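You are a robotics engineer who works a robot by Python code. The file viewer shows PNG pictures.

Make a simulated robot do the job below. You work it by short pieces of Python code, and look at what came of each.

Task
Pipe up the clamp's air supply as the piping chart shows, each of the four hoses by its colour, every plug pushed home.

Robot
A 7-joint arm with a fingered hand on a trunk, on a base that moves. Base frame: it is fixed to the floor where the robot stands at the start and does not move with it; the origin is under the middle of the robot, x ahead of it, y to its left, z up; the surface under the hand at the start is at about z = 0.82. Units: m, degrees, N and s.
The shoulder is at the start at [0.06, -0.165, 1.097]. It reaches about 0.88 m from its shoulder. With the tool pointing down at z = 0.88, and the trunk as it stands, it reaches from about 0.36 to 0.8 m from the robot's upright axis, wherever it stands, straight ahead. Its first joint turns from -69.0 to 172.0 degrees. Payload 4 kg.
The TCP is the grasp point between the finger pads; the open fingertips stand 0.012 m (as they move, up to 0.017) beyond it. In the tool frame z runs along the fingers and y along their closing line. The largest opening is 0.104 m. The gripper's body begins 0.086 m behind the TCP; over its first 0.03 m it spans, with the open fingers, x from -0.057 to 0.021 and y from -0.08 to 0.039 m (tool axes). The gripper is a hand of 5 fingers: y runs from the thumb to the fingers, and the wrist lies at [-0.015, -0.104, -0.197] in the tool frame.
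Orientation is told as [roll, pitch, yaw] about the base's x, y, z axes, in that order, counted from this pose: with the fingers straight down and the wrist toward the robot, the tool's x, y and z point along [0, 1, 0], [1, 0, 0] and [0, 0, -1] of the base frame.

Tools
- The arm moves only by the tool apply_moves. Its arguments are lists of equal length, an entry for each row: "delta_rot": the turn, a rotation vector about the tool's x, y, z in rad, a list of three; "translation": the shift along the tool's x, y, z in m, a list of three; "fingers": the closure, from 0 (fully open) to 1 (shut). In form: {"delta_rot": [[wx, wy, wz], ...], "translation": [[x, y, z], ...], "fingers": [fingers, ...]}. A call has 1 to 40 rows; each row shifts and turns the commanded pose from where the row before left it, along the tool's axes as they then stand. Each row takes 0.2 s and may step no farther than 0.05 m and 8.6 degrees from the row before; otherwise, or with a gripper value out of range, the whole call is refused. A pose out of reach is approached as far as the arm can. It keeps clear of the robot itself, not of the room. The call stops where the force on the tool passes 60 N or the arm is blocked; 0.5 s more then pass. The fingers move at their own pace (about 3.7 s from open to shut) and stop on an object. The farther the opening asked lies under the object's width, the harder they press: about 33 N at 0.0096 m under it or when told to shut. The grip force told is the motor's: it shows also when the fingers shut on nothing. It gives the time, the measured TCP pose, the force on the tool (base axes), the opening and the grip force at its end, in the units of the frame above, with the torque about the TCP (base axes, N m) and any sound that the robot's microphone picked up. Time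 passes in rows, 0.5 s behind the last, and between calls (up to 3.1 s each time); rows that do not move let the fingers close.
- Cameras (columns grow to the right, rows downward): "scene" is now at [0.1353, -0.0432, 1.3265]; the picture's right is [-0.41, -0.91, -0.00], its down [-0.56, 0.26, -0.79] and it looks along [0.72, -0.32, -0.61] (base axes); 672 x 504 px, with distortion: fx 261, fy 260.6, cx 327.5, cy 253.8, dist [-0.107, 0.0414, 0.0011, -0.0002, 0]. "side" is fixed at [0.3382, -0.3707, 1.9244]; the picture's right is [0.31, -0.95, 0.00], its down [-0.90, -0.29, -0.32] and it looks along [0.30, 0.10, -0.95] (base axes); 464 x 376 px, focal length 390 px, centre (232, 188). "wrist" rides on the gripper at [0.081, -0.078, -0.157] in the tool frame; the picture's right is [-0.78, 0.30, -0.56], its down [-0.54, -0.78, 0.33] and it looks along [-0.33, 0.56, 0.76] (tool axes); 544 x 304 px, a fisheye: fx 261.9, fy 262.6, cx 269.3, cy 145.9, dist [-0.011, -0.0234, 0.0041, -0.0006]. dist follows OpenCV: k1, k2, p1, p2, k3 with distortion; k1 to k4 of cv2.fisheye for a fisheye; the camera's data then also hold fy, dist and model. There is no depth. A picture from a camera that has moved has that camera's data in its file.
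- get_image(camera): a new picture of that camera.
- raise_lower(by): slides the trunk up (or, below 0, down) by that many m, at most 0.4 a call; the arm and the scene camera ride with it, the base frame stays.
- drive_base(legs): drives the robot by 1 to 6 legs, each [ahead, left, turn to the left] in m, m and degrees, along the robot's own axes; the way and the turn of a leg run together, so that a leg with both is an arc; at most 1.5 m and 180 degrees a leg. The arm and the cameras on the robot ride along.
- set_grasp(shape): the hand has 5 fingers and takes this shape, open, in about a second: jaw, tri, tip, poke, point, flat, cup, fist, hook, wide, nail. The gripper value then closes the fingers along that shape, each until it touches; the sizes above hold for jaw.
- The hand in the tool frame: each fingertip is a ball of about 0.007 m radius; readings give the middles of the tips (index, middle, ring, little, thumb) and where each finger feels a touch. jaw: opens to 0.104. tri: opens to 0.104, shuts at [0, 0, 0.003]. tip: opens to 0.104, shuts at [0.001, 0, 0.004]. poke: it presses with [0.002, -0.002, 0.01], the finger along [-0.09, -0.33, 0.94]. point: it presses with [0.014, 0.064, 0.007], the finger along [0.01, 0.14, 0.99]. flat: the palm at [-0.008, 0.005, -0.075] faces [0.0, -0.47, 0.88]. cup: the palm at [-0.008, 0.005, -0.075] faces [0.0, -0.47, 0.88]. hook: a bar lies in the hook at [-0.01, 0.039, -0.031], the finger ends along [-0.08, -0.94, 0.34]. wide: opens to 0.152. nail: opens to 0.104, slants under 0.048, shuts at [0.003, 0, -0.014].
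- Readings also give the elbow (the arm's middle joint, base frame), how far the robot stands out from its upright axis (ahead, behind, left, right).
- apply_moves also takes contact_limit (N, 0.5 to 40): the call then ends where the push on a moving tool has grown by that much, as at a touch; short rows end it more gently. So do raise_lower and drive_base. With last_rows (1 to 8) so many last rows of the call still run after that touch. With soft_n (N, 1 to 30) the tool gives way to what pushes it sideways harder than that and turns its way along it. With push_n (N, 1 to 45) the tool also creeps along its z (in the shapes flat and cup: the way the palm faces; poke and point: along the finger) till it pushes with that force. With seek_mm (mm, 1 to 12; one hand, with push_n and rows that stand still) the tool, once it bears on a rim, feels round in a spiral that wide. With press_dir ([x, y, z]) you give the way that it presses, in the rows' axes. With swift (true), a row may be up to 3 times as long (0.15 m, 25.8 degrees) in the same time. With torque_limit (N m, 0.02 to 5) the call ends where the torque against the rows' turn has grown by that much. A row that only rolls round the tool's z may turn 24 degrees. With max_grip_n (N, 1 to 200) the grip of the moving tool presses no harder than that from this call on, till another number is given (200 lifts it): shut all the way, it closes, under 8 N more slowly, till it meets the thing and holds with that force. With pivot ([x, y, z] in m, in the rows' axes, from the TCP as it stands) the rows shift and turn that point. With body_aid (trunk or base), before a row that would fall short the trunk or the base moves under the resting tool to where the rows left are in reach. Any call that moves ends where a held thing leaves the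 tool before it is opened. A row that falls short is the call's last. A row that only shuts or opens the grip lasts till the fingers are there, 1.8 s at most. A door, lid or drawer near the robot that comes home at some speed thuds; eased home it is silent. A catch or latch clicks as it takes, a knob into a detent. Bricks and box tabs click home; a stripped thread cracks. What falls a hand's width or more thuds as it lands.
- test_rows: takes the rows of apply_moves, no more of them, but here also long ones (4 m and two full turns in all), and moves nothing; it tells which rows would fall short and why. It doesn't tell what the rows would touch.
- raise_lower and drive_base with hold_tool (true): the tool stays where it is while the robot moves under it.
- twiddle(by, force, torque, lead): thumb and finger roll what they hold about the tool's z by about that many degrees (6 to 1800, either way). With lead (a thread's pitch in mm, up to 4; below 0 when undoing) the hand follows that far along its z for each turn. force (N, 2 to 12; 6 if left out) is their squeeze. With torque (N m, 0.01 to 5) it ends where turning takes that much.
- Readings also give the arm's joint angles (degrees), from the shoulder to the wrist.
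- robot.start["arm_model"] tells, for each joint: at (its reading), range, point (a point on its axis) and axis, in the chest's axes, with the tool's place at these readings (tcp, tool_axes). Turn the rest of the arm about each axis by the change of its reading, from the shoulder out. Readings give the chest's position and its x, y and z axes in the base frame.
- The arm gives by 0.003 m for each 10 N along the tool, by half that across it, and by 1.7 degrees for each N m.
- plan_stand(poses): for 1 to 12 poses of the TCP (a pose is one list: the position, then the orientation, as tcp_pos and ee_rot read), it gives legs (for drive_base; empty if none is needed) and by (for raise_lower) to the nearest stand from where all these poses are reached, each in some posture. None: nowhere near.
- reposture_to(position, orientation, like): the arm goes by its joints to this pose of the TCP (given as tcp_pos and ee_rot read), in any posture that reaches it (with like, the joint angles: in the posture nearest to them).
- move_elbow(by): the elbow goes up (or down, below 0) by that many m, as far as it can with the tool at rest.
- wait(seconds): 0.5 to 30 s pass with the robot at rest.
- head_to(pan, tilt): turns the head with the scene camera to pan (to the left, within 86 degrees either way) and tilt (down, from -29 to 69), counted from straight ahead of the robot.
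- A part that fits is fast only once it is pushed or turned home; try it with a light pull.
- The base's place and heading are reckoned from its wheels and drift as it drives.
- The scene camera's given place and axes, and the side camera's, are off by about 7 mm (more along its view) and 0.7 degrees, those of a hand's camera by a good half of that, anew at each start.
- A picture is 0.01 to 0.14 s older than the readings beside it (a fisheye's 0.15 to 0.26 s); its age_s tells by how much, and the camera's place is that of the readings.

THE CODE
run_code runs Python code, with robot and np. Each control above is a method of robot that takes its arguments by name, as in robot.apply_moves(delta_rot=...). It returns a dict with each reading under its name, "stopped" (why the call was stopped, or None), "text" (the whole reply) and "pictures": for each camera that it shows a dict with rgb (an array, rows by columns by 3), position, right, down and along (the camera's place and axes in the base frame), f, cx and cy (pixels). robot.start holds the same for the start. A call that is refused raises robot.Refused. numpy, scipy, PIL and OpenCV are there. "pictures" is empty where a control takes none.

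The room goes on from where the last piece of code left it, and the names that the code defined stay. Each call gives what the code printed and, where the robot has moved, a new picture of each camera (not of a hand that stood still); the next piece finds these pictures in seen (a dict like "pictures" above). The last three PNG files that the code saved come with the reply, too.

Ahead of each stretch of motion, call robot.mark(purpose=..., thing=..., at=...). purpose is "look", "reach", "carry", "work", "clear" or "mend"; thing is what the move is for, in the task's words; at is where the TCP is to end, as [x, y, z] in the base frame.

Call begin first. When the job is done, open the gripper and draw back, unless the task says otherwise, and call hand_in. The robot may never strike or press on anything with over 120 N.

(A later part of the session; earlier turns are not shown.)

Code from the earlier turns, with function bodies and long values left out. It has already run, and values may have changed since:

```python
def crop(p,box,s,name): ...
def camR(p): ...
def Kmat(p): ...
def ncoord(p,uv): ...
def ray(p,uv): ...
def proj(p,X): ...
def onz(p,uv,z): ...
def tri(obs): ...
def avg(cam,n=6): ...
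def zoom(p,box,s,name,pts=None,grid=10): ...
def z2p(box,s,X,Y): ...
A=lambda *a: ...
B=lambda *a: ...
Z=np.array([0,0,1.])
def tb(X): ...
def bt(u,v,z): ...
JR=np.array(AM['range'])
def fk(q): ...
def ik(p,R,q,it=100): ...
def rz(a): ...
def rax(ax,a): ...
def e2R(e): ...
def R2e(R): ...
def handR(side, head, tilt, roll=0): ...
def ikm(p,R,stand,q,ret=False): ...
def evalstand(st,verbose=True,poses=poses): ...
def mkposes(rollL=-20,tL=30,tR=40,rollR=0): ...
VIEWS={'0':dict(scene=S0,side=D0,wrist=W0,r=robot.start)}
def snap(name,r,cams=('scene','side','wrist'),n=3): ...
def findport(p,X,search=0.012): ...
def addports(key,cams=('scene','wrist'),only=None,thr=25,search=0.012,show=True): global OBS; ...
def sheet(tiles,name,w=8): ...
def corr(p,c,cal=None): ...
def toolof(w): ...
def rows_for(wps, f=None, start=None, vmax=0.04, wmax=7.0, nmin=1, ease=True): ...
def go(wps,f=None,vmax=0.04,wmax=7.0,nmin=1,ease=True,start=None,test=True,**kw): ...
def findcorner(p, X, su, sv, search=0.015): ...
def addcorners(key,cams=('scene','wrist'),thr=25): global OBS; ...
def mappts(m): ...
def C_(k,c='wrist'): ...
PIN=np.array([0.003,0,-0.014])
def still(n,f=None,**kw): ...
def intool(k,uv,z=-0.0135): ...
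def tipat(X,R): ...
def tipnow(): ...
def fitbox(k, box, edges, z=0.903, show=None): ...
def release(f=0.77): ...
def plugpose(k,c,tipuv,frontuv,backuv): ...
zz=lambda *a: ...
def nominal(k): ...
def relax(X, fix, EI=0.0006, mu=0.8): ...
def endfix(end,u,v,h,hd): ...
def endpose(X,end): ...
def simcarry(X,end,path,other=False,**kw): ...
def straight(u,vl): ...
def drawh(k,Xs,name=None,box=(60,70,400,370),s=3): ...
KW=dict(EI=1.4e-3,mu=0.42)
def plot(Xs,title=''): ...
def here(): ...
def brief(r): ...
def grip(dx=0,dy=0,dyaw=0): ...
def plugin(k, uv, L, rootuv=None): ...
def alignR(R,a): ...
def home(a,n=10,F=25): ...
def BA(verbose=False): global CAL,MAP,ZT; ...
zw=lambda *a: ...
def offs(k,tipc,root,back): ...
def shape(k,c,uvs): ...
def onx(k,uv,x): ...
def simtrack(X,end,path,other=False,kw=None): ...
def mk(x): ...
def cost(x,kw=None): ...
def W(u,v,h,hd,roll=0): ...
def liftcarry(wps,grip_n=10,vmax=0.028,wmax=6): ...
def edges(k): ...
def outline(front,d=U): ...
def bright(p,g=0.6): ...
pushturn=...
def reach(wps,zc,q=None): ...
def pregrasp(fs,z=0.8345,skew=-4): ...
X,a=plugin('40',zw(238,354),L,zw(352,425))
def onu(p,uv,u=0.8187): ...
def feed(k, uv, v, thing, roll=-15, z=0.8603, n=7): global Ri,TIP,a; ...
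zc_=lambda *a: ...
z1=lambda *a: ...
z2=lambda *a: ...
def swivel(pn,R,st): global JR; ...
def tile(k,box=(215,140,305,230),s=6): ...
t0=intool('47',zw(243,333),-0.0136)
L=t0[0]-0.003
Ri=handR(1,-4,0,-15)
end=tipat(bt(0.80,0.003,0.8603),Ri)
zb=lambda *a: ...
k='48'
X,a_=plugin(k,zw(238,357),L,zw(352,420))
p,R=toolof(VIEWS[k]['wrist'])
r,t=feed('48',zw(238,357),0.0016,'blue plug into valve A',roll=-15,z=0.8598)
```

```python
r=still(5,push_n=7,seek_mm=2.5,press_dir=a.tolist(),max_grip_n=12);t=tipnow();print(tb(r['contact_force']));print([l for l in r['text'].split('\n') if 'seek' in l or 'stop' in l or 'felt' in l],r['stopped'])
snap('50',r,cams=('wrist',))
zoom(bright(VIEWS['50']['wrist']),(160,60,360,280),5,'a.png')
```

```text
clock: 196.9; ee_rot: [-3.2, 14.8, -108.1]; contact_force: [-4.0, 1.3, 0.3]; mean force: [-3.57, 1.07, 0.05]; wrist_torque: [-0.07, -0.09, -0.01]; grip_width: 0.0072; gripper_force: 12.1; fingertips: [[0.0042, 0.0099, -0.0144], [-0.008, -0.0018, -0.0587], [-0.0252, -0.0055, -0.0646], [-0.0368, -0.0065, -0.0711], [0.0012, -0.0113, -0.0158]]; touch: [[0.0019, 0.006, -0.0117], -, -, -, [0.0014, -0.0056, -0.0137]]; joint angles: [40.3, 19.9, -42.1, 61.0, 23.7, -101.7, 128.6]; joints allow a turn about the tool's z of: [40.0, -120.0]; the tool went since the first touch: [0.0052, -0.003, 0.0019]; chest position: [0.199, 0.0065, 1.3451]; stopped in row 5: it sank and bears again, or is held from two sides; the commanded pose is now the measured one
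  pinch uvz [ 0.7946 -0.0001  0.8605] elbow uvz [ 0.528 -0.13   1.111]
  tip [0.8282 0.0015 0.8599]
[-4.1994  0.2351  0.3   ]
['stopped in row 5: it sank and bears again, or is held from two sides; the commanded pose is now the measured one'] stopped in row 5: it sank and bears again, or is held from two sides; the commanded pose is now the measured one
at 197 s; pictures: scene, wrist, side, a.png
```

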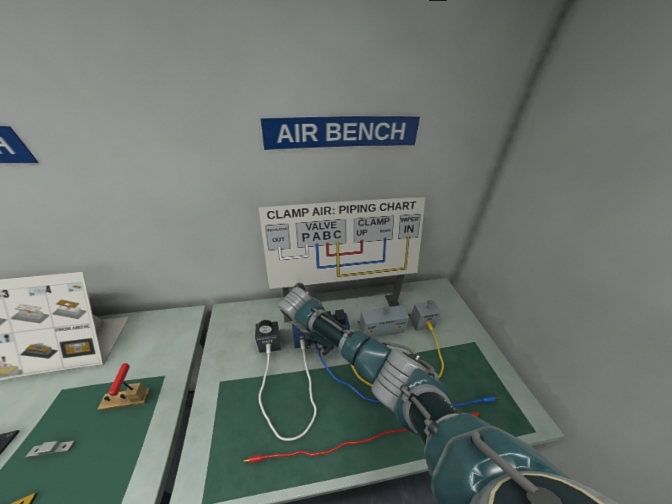

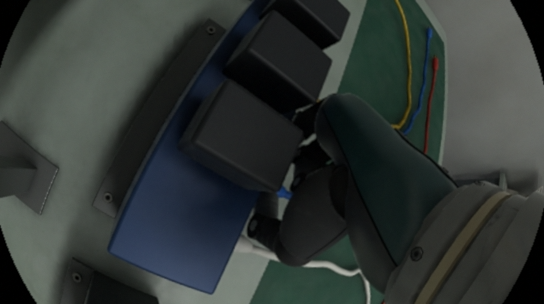

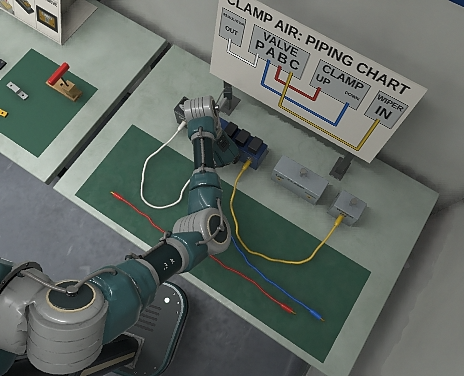

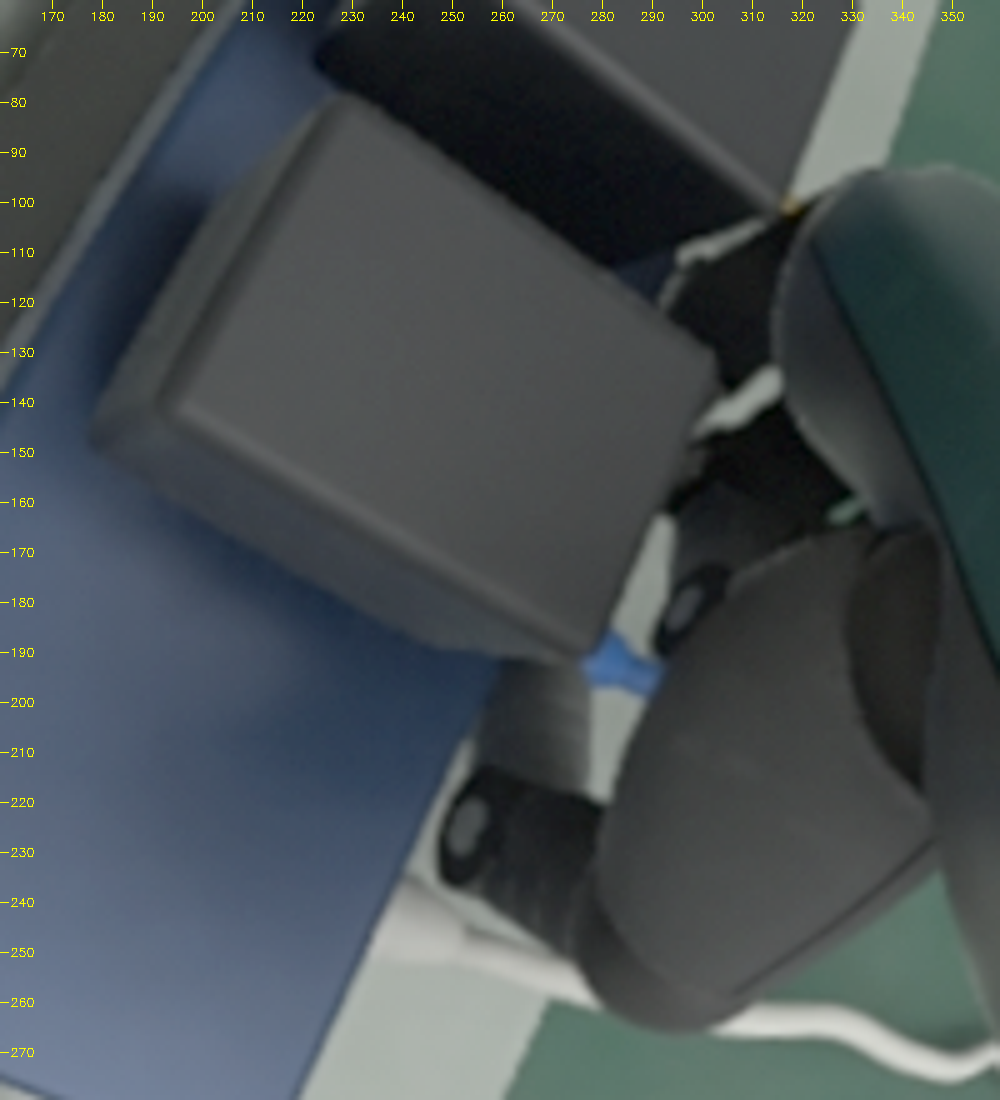

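```python
r,ok=pushturn(22,10,-4,0.0033,0.0005,m=6);print(ok)
snap('51',r)
zoom(bright(VIEWS['51']['wrist']),(160,60,360,280),5,'a.png')
```

```text
clock: 199.4; ee_rot: [-3.0, 14.7, -112.4]; contact_force: [-17.1, 3.5, 1.4]; mean force: [-15.69, 3.27, 1.59]; wrist_torque: [-0.11, -0.36, -0.1]; grip_width: 0.0069; gripper_force: 22.2; fingertips: [[0.0032, 0.0108, -0.0136], [-0.008, -0.0018, -0.0587], [-0.0252, -0.0055, -0.0646], [-0.0368, -0.0065, -0.0711], [-0.0011, -0.0088, -0.0159]]; touch: [[0.002, 0.0058, -0.0126], -, -, -, [-0.0011, -0.0051, -0.0142]]; joint angles: [43.0, 17.1, -41.3, 53.9, 23.0, -100.5, 130.2]; joints allow a turn about the tool's z of: [30.0, -120.0]; chest position: [0.1966, 0.0074, 1.3467]; heard: snap
  pinch uvz [0.8054 0.003  0.8601] elbow uvz [ 0.537 -0.111  1.114]
  tip [0.839  0.0021 0.8595]
  F [-17.4  -1.    1.4] T [-0.01 -0.38 -0.1 ]
clock: 201.3; ee_rot: [-3.2, 14.7, -112.1]; contact_force: [5.3, 0.8, -0.1]; mean force: [6.29, 0.59, -0.24]; wrist_torque: [-0.01, 0.05, 0.02]; grip_width: 0.0069; gripper_force: 11.9; fingertips: [[0.0043, 0.0106, -0.0127], [-0.008, -0.0018, -0.0587], [-0.0252, -0.0055, -0.0646], [-0.0368, -0.0065, -0.0711], [0.0014, -0.0109, -0.0161]]; touch: [[0.0017, 0.0061, -0.0117], -, -, -, [0.0023, -0.0065, -0.0147]]; joint angles: [41.2, 18.5, -40.7, 58.3, 23.1, -102.2, 130.9]; joints allow a turn about the tool's z of: [40.0, -120.0]; chest position: [0.2006, 0.0071, 1.347]
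  pinch uvz [0.8004 0.0006 0.8605] elbow uvz [ 0.528 -0.12   1.111]
  tip [ 0.834  -0.0002  0.8599]
  F [ 4.9  2.1 -0.1]
True
at 201 s; pictures: scene, wrist, side, a.png
```

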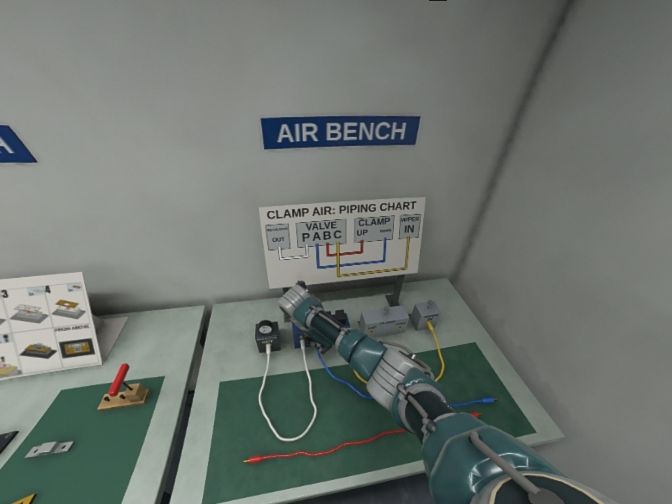

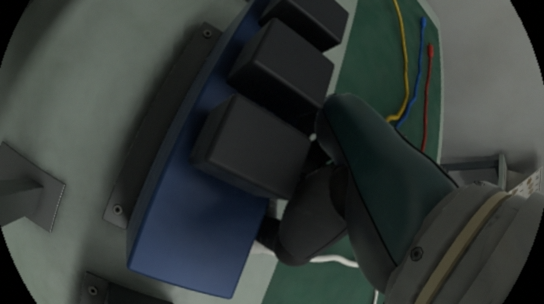

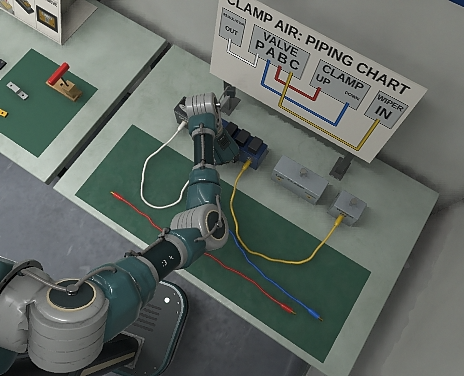

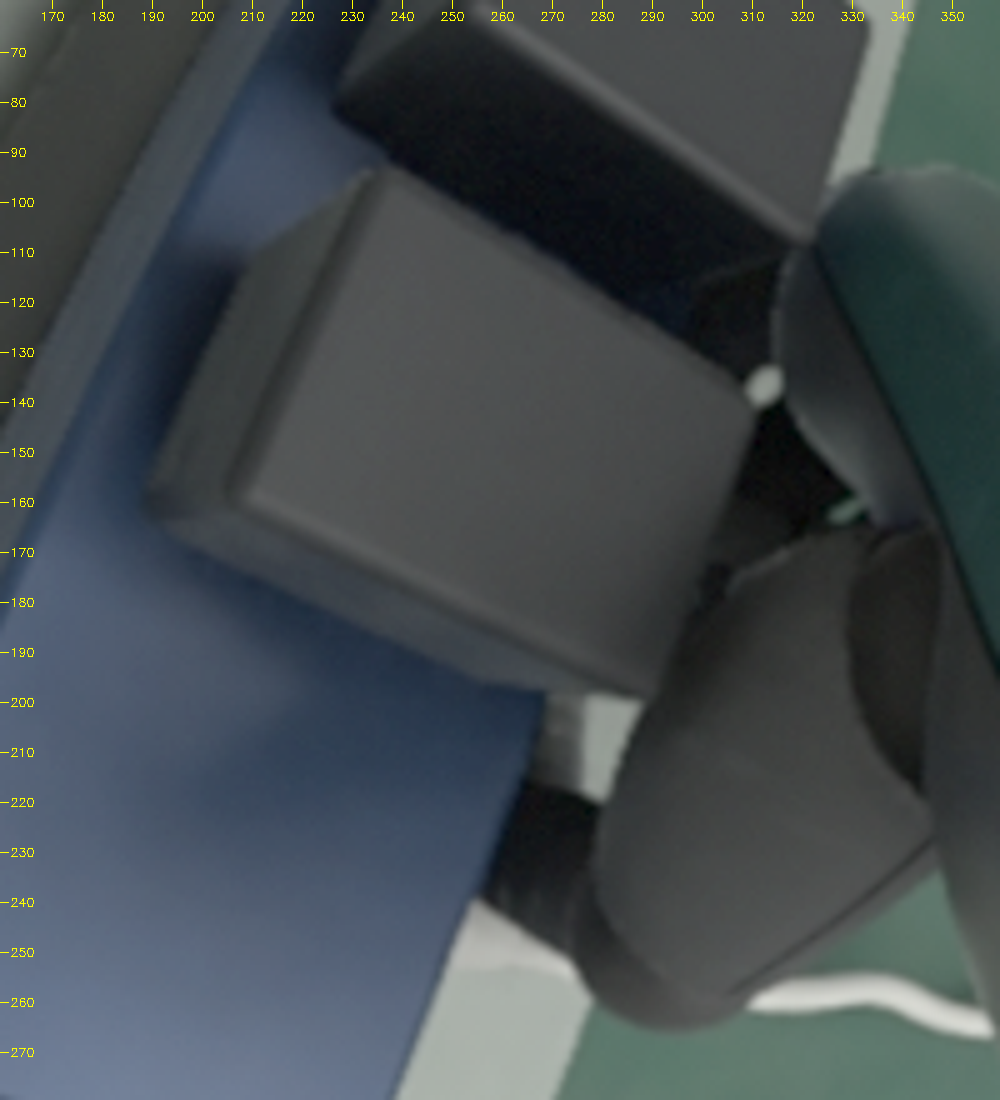

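```python
snap('51',r,n=6)
zoom(VIEWS['51']['side'],(265,280,345,340),14,'a.png')
zoom(VIEWS['51']['scene'],(440,375,520,435),14,'b.png')
zoom(bright(VIEWS['51']['wrist']),(380,0,470,140),8,'c.png')
```

```text
at 201 s; pictures: a.png, b.png, c.png
```

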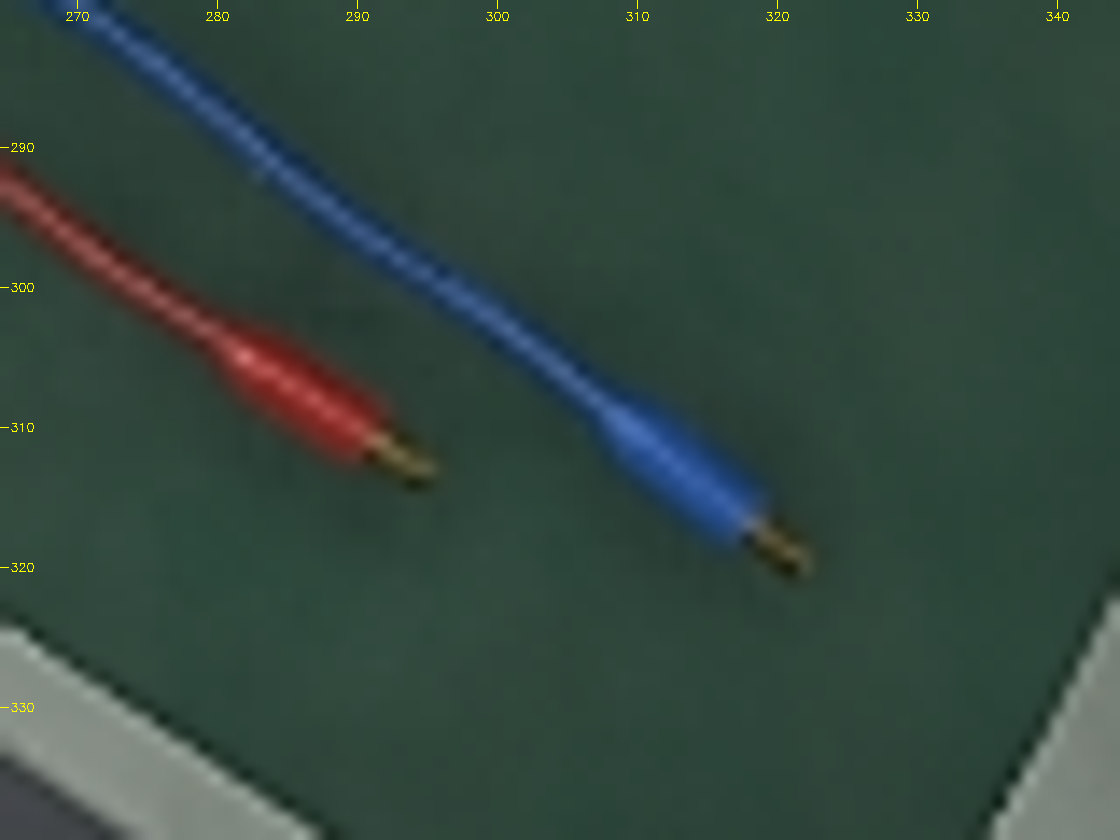

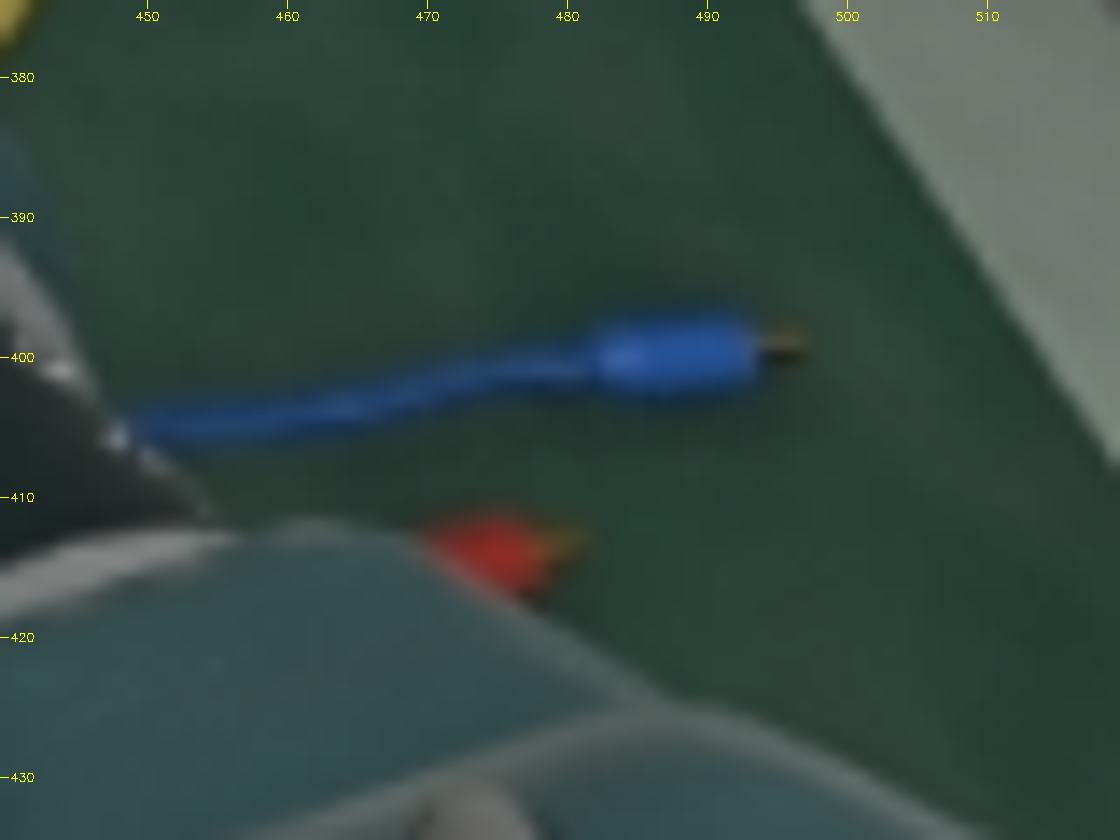

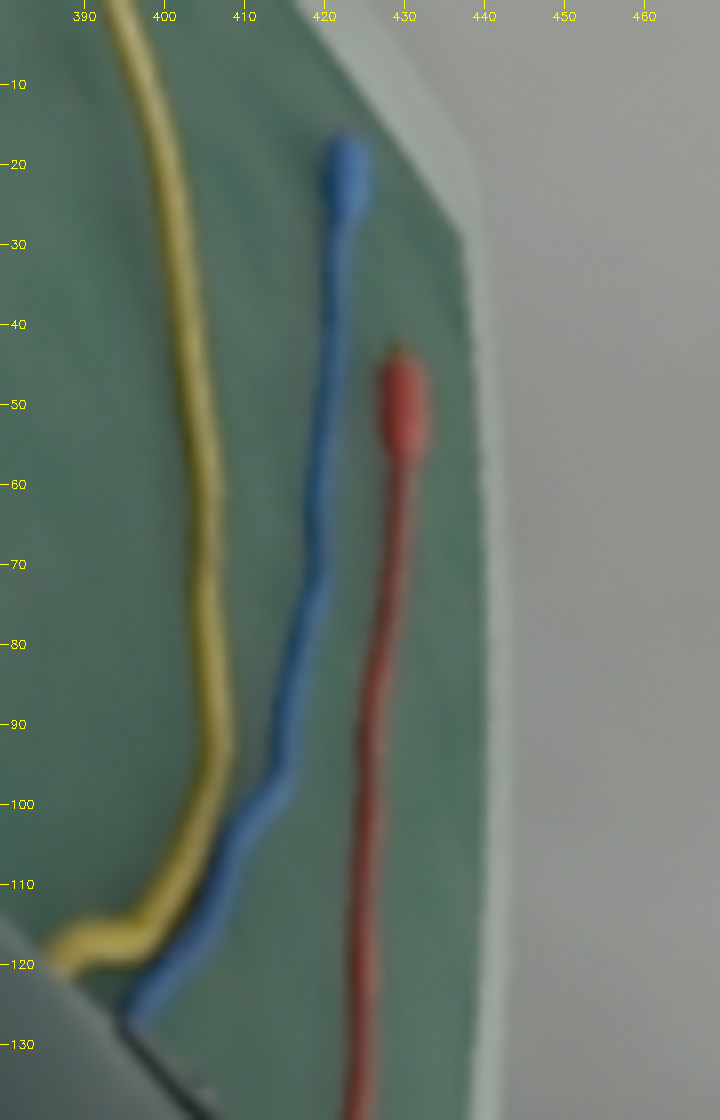

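```python
zs=lambda *a:z2p((265,280),14,*a);zc=lambda *a:z2p((440,375),14,*a)
f1=plugpose('51','side',zs(812,568),zs(750,522),zs(605,410))
f2=plugpose('51','scene',zc(810,345),zc(750,350),zc(590,362))
fr_=plugpose('51','side',zs(438,477),zs(372,438),zs(215,340))
gB,RgB=pregrasp([f1,f2]);print(tb(gB))
print(KW)
```

```text
front [ 0.5526 -0.4681  0.8265] head -94.3 stem 0.014 body 0.0335
front [ 0.5517 -0.4697  0.8265] head -97.1 stem 0.0131 body 0.0347
front [ 0.5265 -0.3996  0.8265] head -88.1 stem 0.0142 body 0.0346
[ 0.5529 -0.4498  0.8345]
{'EI': 0.0014, 'mu': 0.42}
at 201 s; pictures: none, as the robot has not moved
```

```python
print(JR)
g0=gB.copy();g0[2]=0.8265
Ri=handR(1,-4,0,-15)
poses={'grasp':(g0,RgB),'grasp+6':(g0,handR(1,-94,0,0)),'above':(g0+Z*0.06,handR(1,-95,0,0)),'DOWN':tipat(bt(0.84,-0.284,0.86),handR(1,-8,0,-15)),'UP':tipat(bt(0.84,-0.184,0.86),handR(1,-8,0,-15)),'B':tipat(bt(0.84,-0.04,0.86),handR(1,-8,0,-11)),'redL':W(0.523,0.186,0,86)}
for zc_ in (1.346,1.36,1.37,1.38,1.39,1.40):
    s=[]
    for n,(pn,R) in poses.items():
        o=swivel(pn,R,(0.191,0.059,14.6,zc_)) if 0 else swivel(pn,R,(0.191,0.059,0,zc_))
        if o:
            q,m=max(o,key=lambda x:x[1]);s.append(f'{n} {m:.0f}'+(str(q.round(0)) if n=='grasp' else ''))
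        else:s.append(n+' none')
    print(zc_,s)
print(robot.test_rows(**rows_for([W(.75,-0.02,.11,-10,-10),W(.62,-.33,.09,-70),(gB+Z*0.025,RgB),(gB,RgB)],0.77))['text'])
```

```text
[[ -66.  170.]
 [ -23.  147.]
 [-147.  147.]
 [   2.  144.]
 [-164.  164.]
 [-115.  115.]
 [-172.  172.]]
1.346 ['grasp 30[  53.   27.  117.   47. -102.  -83.  127.]', 'grasp+6 32', 'above 32', 'DOWN 46', 'UP 36', 'B 25', 'redL 32']
1.36 ['grasp 30[ 49.  27. 114.  43. -96. -85. 129.]', 'grasp+6 31', 'above 33', 'DOWN 47', 'UP 37', 'B 26', 'redL 33']
1.37 ['grasp 31[ 47.  28. 115.  40. -97. -84. 131.]', 'grasp+6 32', 'above 32', 'DOWN 48', 'UP 38', 'B 27', 'redL 33']
1.38 ['grasp 30[ 46.  29. 117.  36. -97. -84. 133.]', 'grasp+6 33', 'above 31', 'DOWN 48', 'UP 39', 'B 29', 'redL 34']
1.39 ['grasp 30[ 43.  30. 112.  32. -91. -85. 136.]', 'grasp+6 32', 'above 32', 'DOWN 45', 'UP 39', 'B 29', 'redL 35']
1.4 ['grasp 25[ 35.  31.  95.  27. -70. -90. 140.]', 'grasp+6 30', 'above 33', 'DOWN 43', 'UP 40', 'B 30', 'redL 35']
every row is in reach
fingertips at the last pose, as now bent (base frame): [[0.407, -0.572, 0.833], [0.423, -0.566, 0.879], [0.433, -0.552, 0.885], [0.439, -0.542, 0.891], [0.427, -0.579, 0.836]]
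at 201 s; pictures: scene, wrist, side
```

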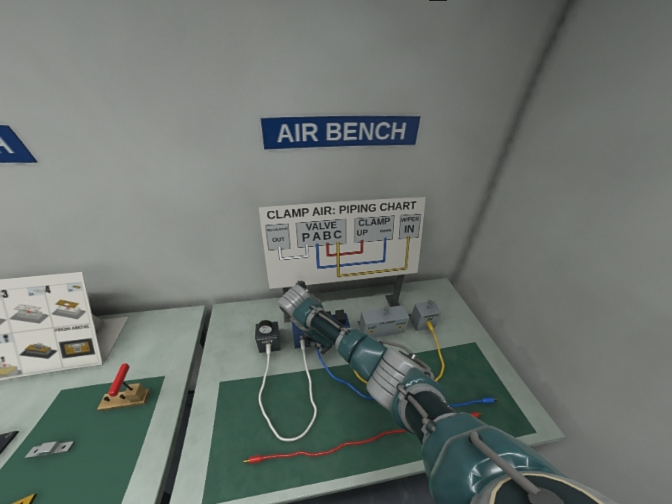

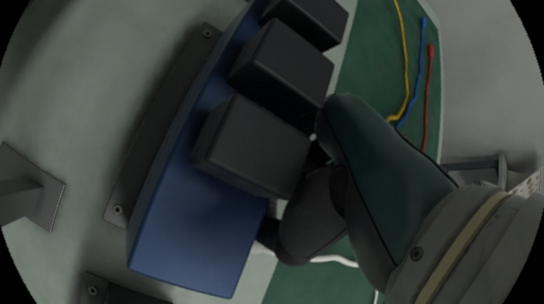

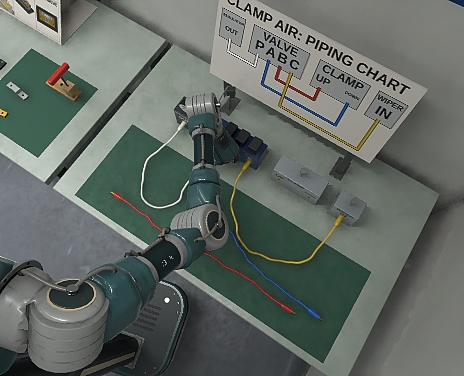

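```python
for zc_ in (1.346,1.38):
    o=swivel(g0,RgB,(0.191,0.059,0,zc_));print(zc_)
    for q,m in o[::2]:
        if -70<q[2]<120:print('  ',q.round(0),round(m))
w1=[W(.75,-0.02,.11,-10,-10),W(.62,-.33,.09,-70),(gB+Z*0.025,RgB),(gB,RgB)]
reach(w1,1.346);reach(w1,1.38)
for dh in (-4,0):
  Rg=handR(1,-99.7+dh,0,0)
  w=[W(.75,-0.02,.11,-10,-10),W(.62,-.33,.09,-70),(gB+Z*0.025,Rg),(g0-Z*0.002,Rg),(g0+Z*0.05,Rg),W(.66,-.42,.1,-55),W(.75,-.3,.08,-10,-8),poses['DOWN']]
  rows=rows_for(w,0.77,vmax=0.045,wmax=7.5,ease=False);print(len(rows['fingers']),robot.test_rows(**rows)['text'][:400])
```

```text
1.346
   [ 23.  68. -63.  47.  97. -85. 175.] -3
   [ 15.  66. -47.  47.  89. -89. 175.] -3
   [  9.  63. -32.  47.  79. -94. 175.] -3
   [  5.  58. -17.  47.  68. -98. 174.] -2
   [   4.   53.   -4.   47.   55. -103.  171.] 1
   [   4.   48.    8.   47.   42. -107.  167.] 5
   [   6.   43.   20.   47.   28. -111.  162.] 4
   [   9.   38.   31.   47.   13. -113.  156.] 2
   [  13.   34.   41.   47.   -2. -113.  150.] 2
   [  17.   30.   51.   47.  -17. -112.  144.] 3
   [  22.   27.   62.   47.  -32. -110.  139.] 5
   [  28.   25.   72.   47.  -46. -106.  134.] 9
   [  34.   24.   83.   47.  -60. -101.  130.] 14
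   [ 40.  24.  95.  47. -74. -96. 128.] 19
   [ 47.  25. 106.  47. -88. -90. 127.] 25
   [  53.   27.  117.   47. -102.  -83.  127.] 30
1.38
   [ 21.  60. -55.  36.  89. -86. 171.] 1
   [ 16.  58. -39.  36.  78. -90. 170.] 2
   [ 13.  54. -25.  36.  67. -94. 169.] 3
   [ 11.  51. -10.  36.  54. -98. 167.] 5
   [  10.   46.    3.   36.   40. -101.  164.] 8
   [  11.   42.   16.   36.   26. -103.  160.] 12
   [  13.   38.   28.   36.   12. -105.  156.] 10
   [  16.   35.   40.   36.   -3. -105.  151.] 10
   [  20.   32.   51.   36.  -18. -104.  146.] 11
   [  24.   29.   63.   36.  -32. -102.  142.] 13
   [ 29.  28.  75.  36. -47. -99. 138.] 16
   [ 34.  27.  87.  36. -61. -95. 136.] 20
   [ 39.  27.  99.  36. -76. -91. 134.] 24
   [ 44.  28. 111.  36. -90. -86. 133.] 29
1.346 [ 0.75 -0.02  0.94] [ 66.  39. -89.  83.  64. -99. 163.] 0.0 9 [ 0.58 -0.21  1.23]
1.346 [ 0.62 -0.33  0.92] [ 52.  74. -86.  81.  86. -94. 172.] 0.0605 0 [ 0.46 -0.37  1.28]
1.346 [ 0.55 -0.45  0.86] [  48.   75. -100.   55.  113.  -80.  172.] 0.0226 0 [ 0.45 -0.37  1.27]
1.346 [ 0.55 -0.45  0.83] [  44.   71. -100.   49.  114.  -78.  172.] 0.0098 0 [ 0.46 -0.36  1.25]
1.38 [ 0.75 -0.02  0.94] [  57.   36.  -81.   79.   56. -100.  159.] 0.0 13 [ 0.57 -0.2   1.23]
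1.38 [ 0.62 -0.33  0.92] [ 41.  69. -75.  77.  82. -93. 172.] 0.0524 0 [ 0.46 -0.36  1.28]
1.38 [ 0.55 -0.45  0.86] [ 42.  69. -97.  47. 114. -78. 172.] 0.0058 0 [ 0.46 -0.36  1.28]
1.38 [ 0.55 -0.45  0.83] [ 37.  64. -93.  39. 114. -78. 170.] 0.0 2 [ 0.46 -0.34  1.25]
35 every row is in reach
fingertips at the last pose, as now bent (base frame): [[0.702, -0.488, 0.855], [0.691, -0.484, 0.903], [0.676, -0.476, 0.91], [0.664, -0.472, 0.916], [0.708, -0.469, 0.864]]
33 would fall short: row 6, 7 (row 6: joint 6, 7 at its end (1 is at the shoulder); short by 0.007 m and 1.0 degrees; another posture of the arm reaches the last pose; with body_aid the robot looks for a place from which the rows are in reach)
fingertips at the last pose, as now bent (base frame): [[0.702, -0.488, 0.855], [0.691, -0.484, 0.903], [0.676, -0.476, 0.909], [0.665, -0.472, 0.915], [0.708,
at 201 s; pictures: scene, wrist, side
```

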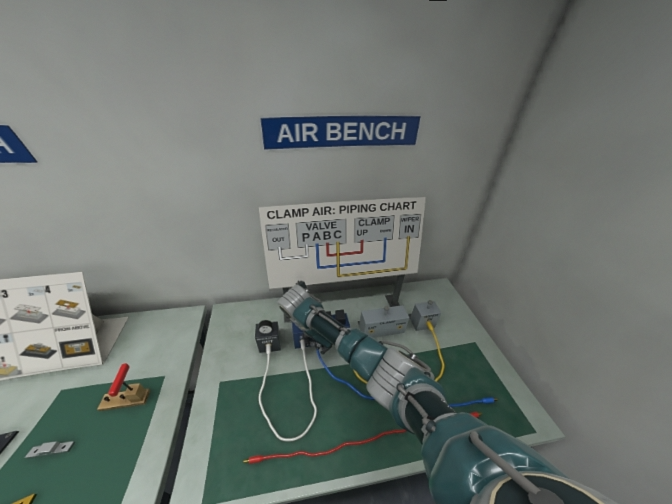

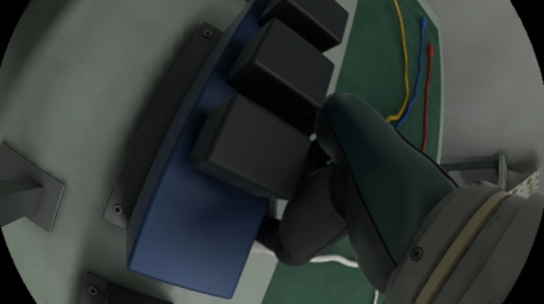

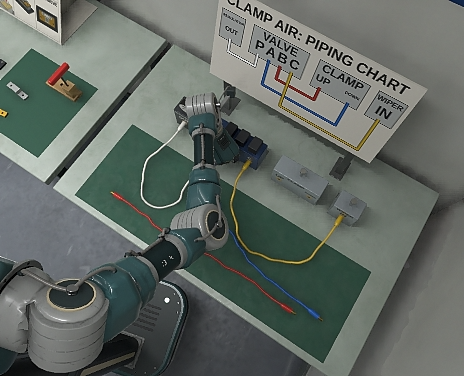

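```python
release(0.81)
robot.mark(purpose='reach',thing='blue hose, right plug',at=(gB-RgB@PIN).tolist())
r=robot.raise_lower(by=0.035);brief(r)
r=go([W(.73,-0.08,.10,-22,-8),W(.60,-.37,.065,-75),(gB+Z*0.022,RgB),(gB,RgB)],f=0.77)
snap('52',r)
zoom(bright(VIEWS['52']['wrist']),(200,120,340,260),8,'a.png',nominal('52'))
```

```text
clock: 204.1; ee_rot: [-3.3, 14.8, -112.3]; contact_force: [0.5, 0.3, -0.3]; wrist_torque: [0.0, -0.01, -0.02]; grip_width: 0.0195; gripper_force: 0.1; fingertips: [[0.0036, 0.0176, -0.0134], [-0.0083, -0.0024, -0.0476], [-0.0252, -0.007, -0.0557], [-0.036, -0.0076, -0.0627], [0.002, -0.0178, -0.0148]]; joint angles: [39.1, 21.1, -39.4, 66.4, 23.8, -107.3, 132.2]; joints allow a turn about the tool's z of: [60.0, -130.0]; chest position: [0.2005, 0.0054, 1.3461]
  pinch uvz [ 0.7863 -0.0056  0.8817] elbow uvz [ 0.523 -0.137  1.11 ]
clock: 205.0; ee_rot: [-3.3, 14.8, -112.2]; contact_force: [0.4, 0.8, 0.0]; wrist_torque: [-0.02, 0.02, 0.0]; grip_width: 0.0195; gripper_force: 0.0; fingertips: [[0.0036, 0.0176, -0.0134], [-0.0083, -0.0024, -0.0476], [-0.0252, -0.007, -0.0557], [-0.0361, -0.008, -0.0623], [0.002, -0.0178, -0.0148]]; joint angles: [39.3, 21.1, -39.7, 66.3, 24.1, -107.2, 132.4]; chest position: [0.2001, 0.0061, 1.3819]
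  pinch uvz [ 0.7859 -0.0044  0.918 ] elbow uvz [ 0.523 -0.138  1.142]
15 rows
clock: 209.0; ee_rot: [-0.3, -0.1, 155.5]; contact_force: [0.8, -0.5, -1.0]; wrist_torque: [0.01, 0.03, 0.01]; grip_width: 0.0235; gripper_force: 0.0; fingertips: [[0.0031, 0.0187, -0.0137], [-0.0083, -0.0024, -0.0476], [-0.0252, -0.007, -0.0557], [-0.0361, -0.008, -0.0623], [0.003, -0.0202, -0.0145]]; joint angles: [7.7, 52.2, -10.6, 41.9, 57.1, -99.0, 170.3]; joints allow a turn about the tool's z of: [10.0, -170.0]; chest position: [0.198, 0.004, 1.3806]
  pinch uvz [ 0.553  -0.4476  0.8315] elbow uvz [ 0.4   -0.331  1.175]
  err mm [ 0.2  2.2 -3. ] deg [ 0.37  0.12 -0.13]
at 209 s; pictures: scene, wrist, side, a.png
```

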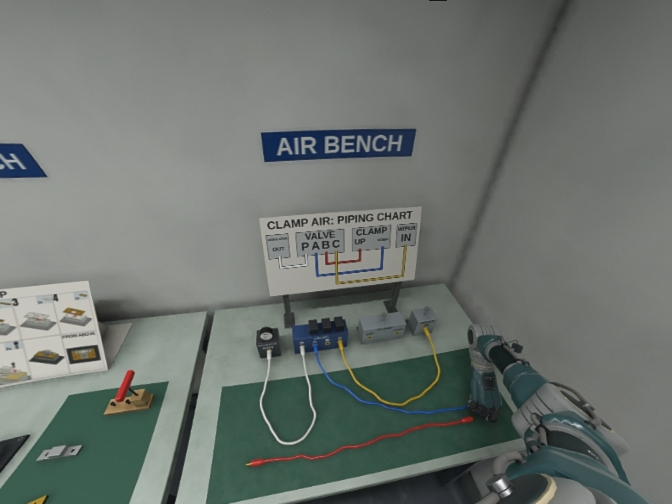

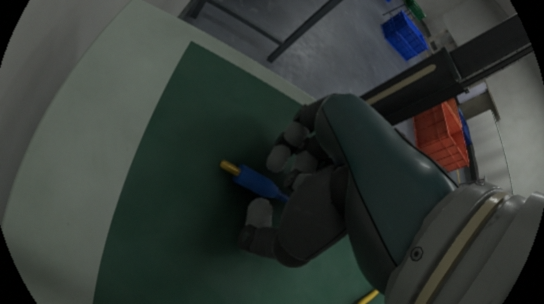

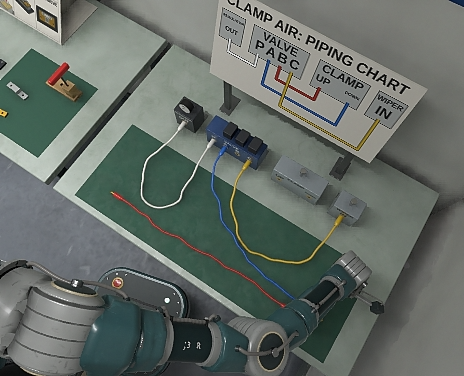

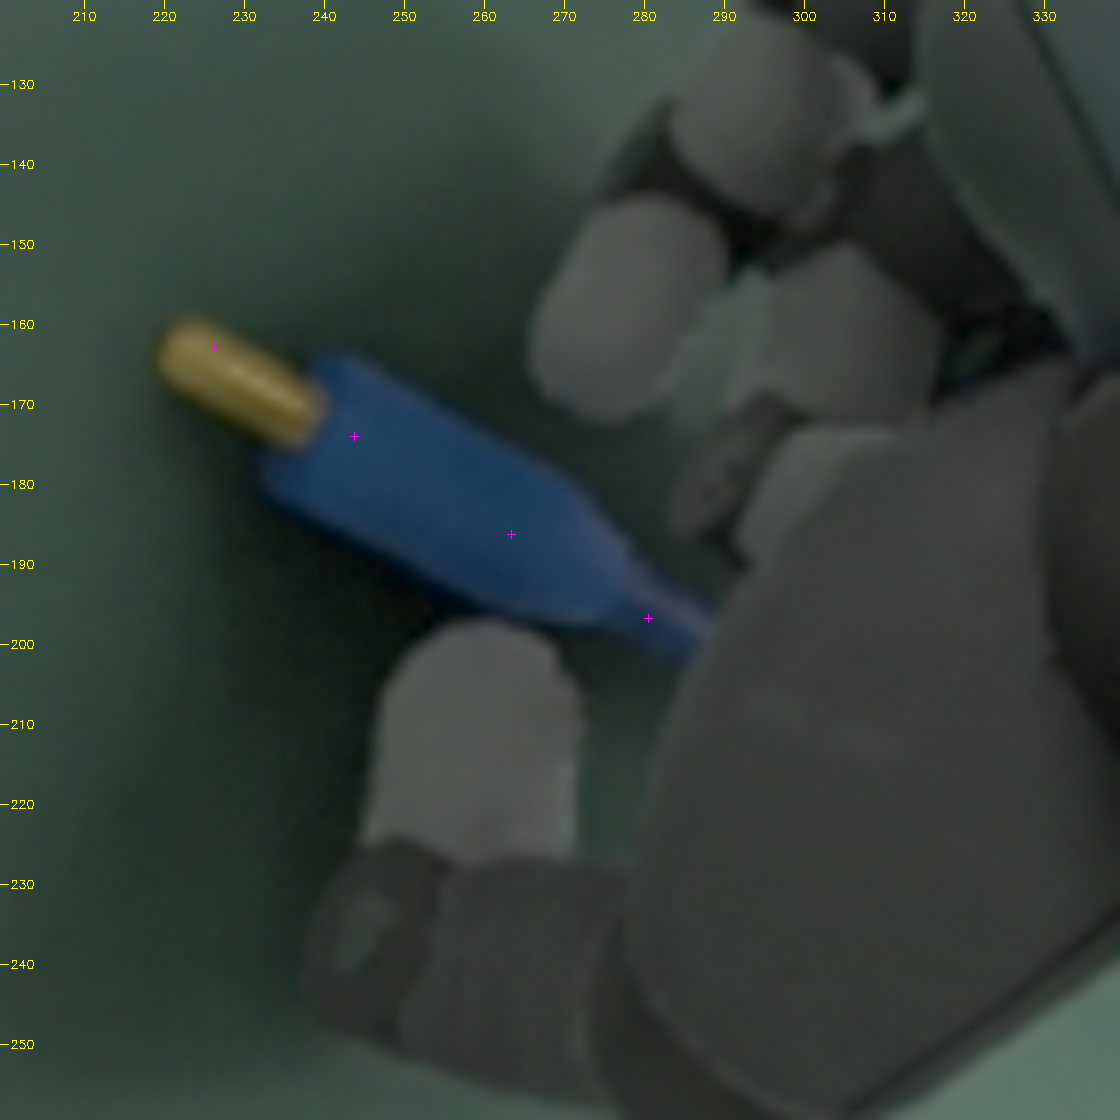

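```python
o=offs('52',(193,357),(300,420),(622,590))
r=grip(o[0]-0.0008,o[1],0)
snap('53',r)
zoom(bright(VIEWS['53']['wrist']),(200,120,340,260),8,'a.png',nominal('53'))
zoom(VIEWS['53']['side'],(100,100,400,370),4,'b.png')
```

```text
[[ 0.0358 -0.0027 -0.0093]
 [ 0.025  -0.0024 -0.0092]
 [-0.0094  0.0001 -0.0091]]
(np.float64(0.003559952620481161), np.float64(0.00023540929665218102), np.float64(3.6858544525899823))
clock: 209.6; ee_rot: [-0.4, -0.1, 155.3]; contact_force: [0.4, -0.6, -0.3]; wrist_torque: [-0.02, -0.01, 0.02]; grip_width: 0.0235; gripper_force: 0.1; fingertips: [[0.0031, 0.0187, -0.0137], [-0.0083, -0.0024, -0.0476], [-0.0252, -0.007, -0.0557], [-0.0361, -0.008, -0.0623], [0.003, -0.0202, -0.0145]]; joint angles: [9.3, 51.6, -11.3, 39.3, 56.3, -98.3, 168.9]; joints allow a turn about the tool's z of: [20.0, -170.0]; chest position: [0.1982, 0.0039, 1.3806]
  pinch uvz [ 0.5537 -0.4509  0.8272] elbow uvz [ 0.408 -0.327  1.17 ]
clock: 210.4; ee_rot: [-0.4, -0.3, 155.4]; contact_force: [-0.2, 0.1, 2.3]; mean force: [0.02, 0.25, 0.55]; wrist_torque: [0.03, 0.05, 0.0]; grip_width: 0.0239; gripper_force: 0.0; fingertips: [[0.0028, 0.0185, -0.0137], [-0.0083, -0.0024, -0.0476], [-0.0252, -0.007, -0.0557], [-0.0361, -0.008, -0.0623], [0.003, -0.0202, -0.0145]]; touch: [[0.0053, 0.0143, -0.0079], -, -, -, -]; joint angles: [9.5, 51.5, -11.5, 38.9, 56.1, -98.1, 168.8]; joints allow a turn about the tool's z of: [30.0, -170.0]; chest position: [0.1977, 0.0045, 1.3806]
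  pinch uvz [ 0.5533 -0.4508  0.8278] elbow uvz [ 0.407 -0.326  1.175]
clock: 212.2; ee_rot: [-0.4, -0.3, 155.4]; contact_force: [-1.5, -0.5, 0.2]; mean force: [-0.43, 0.12, 1.8]; wrist_torque: [-0.03, 0.0, 0.01]; grip_width: 0.0092; gripper_force: 4.4; fingertips: [[0.003, 0.0093, -0.0144], [-0.0071, -0.0029, -0.0537], [-0.0243, -0.0066, -0.0621], [-0.0366, -0.008, -0.0677], [0.0025, -0.0125, -0.0145]]; touch: [[0.0042, 0.0071, -0.0134], -, -, -, [0.0028, -0.0067, -0.015]]; joint angles: [9.6, 51.4, -11.5, 38.8, 56.1, -98.1, 168.8]; joints allow a turn about the tool's z of: [30.0, -170.0]; chest position: [0.1978, 0.0041, 1.3806]
  pinch uvz [ 0.5537 -0.4509  0.8275] elbow uvz [ 0.407 -0.326  1.175]
at 212 s; pictures: scene, wrist, side, a.png, b.png
```

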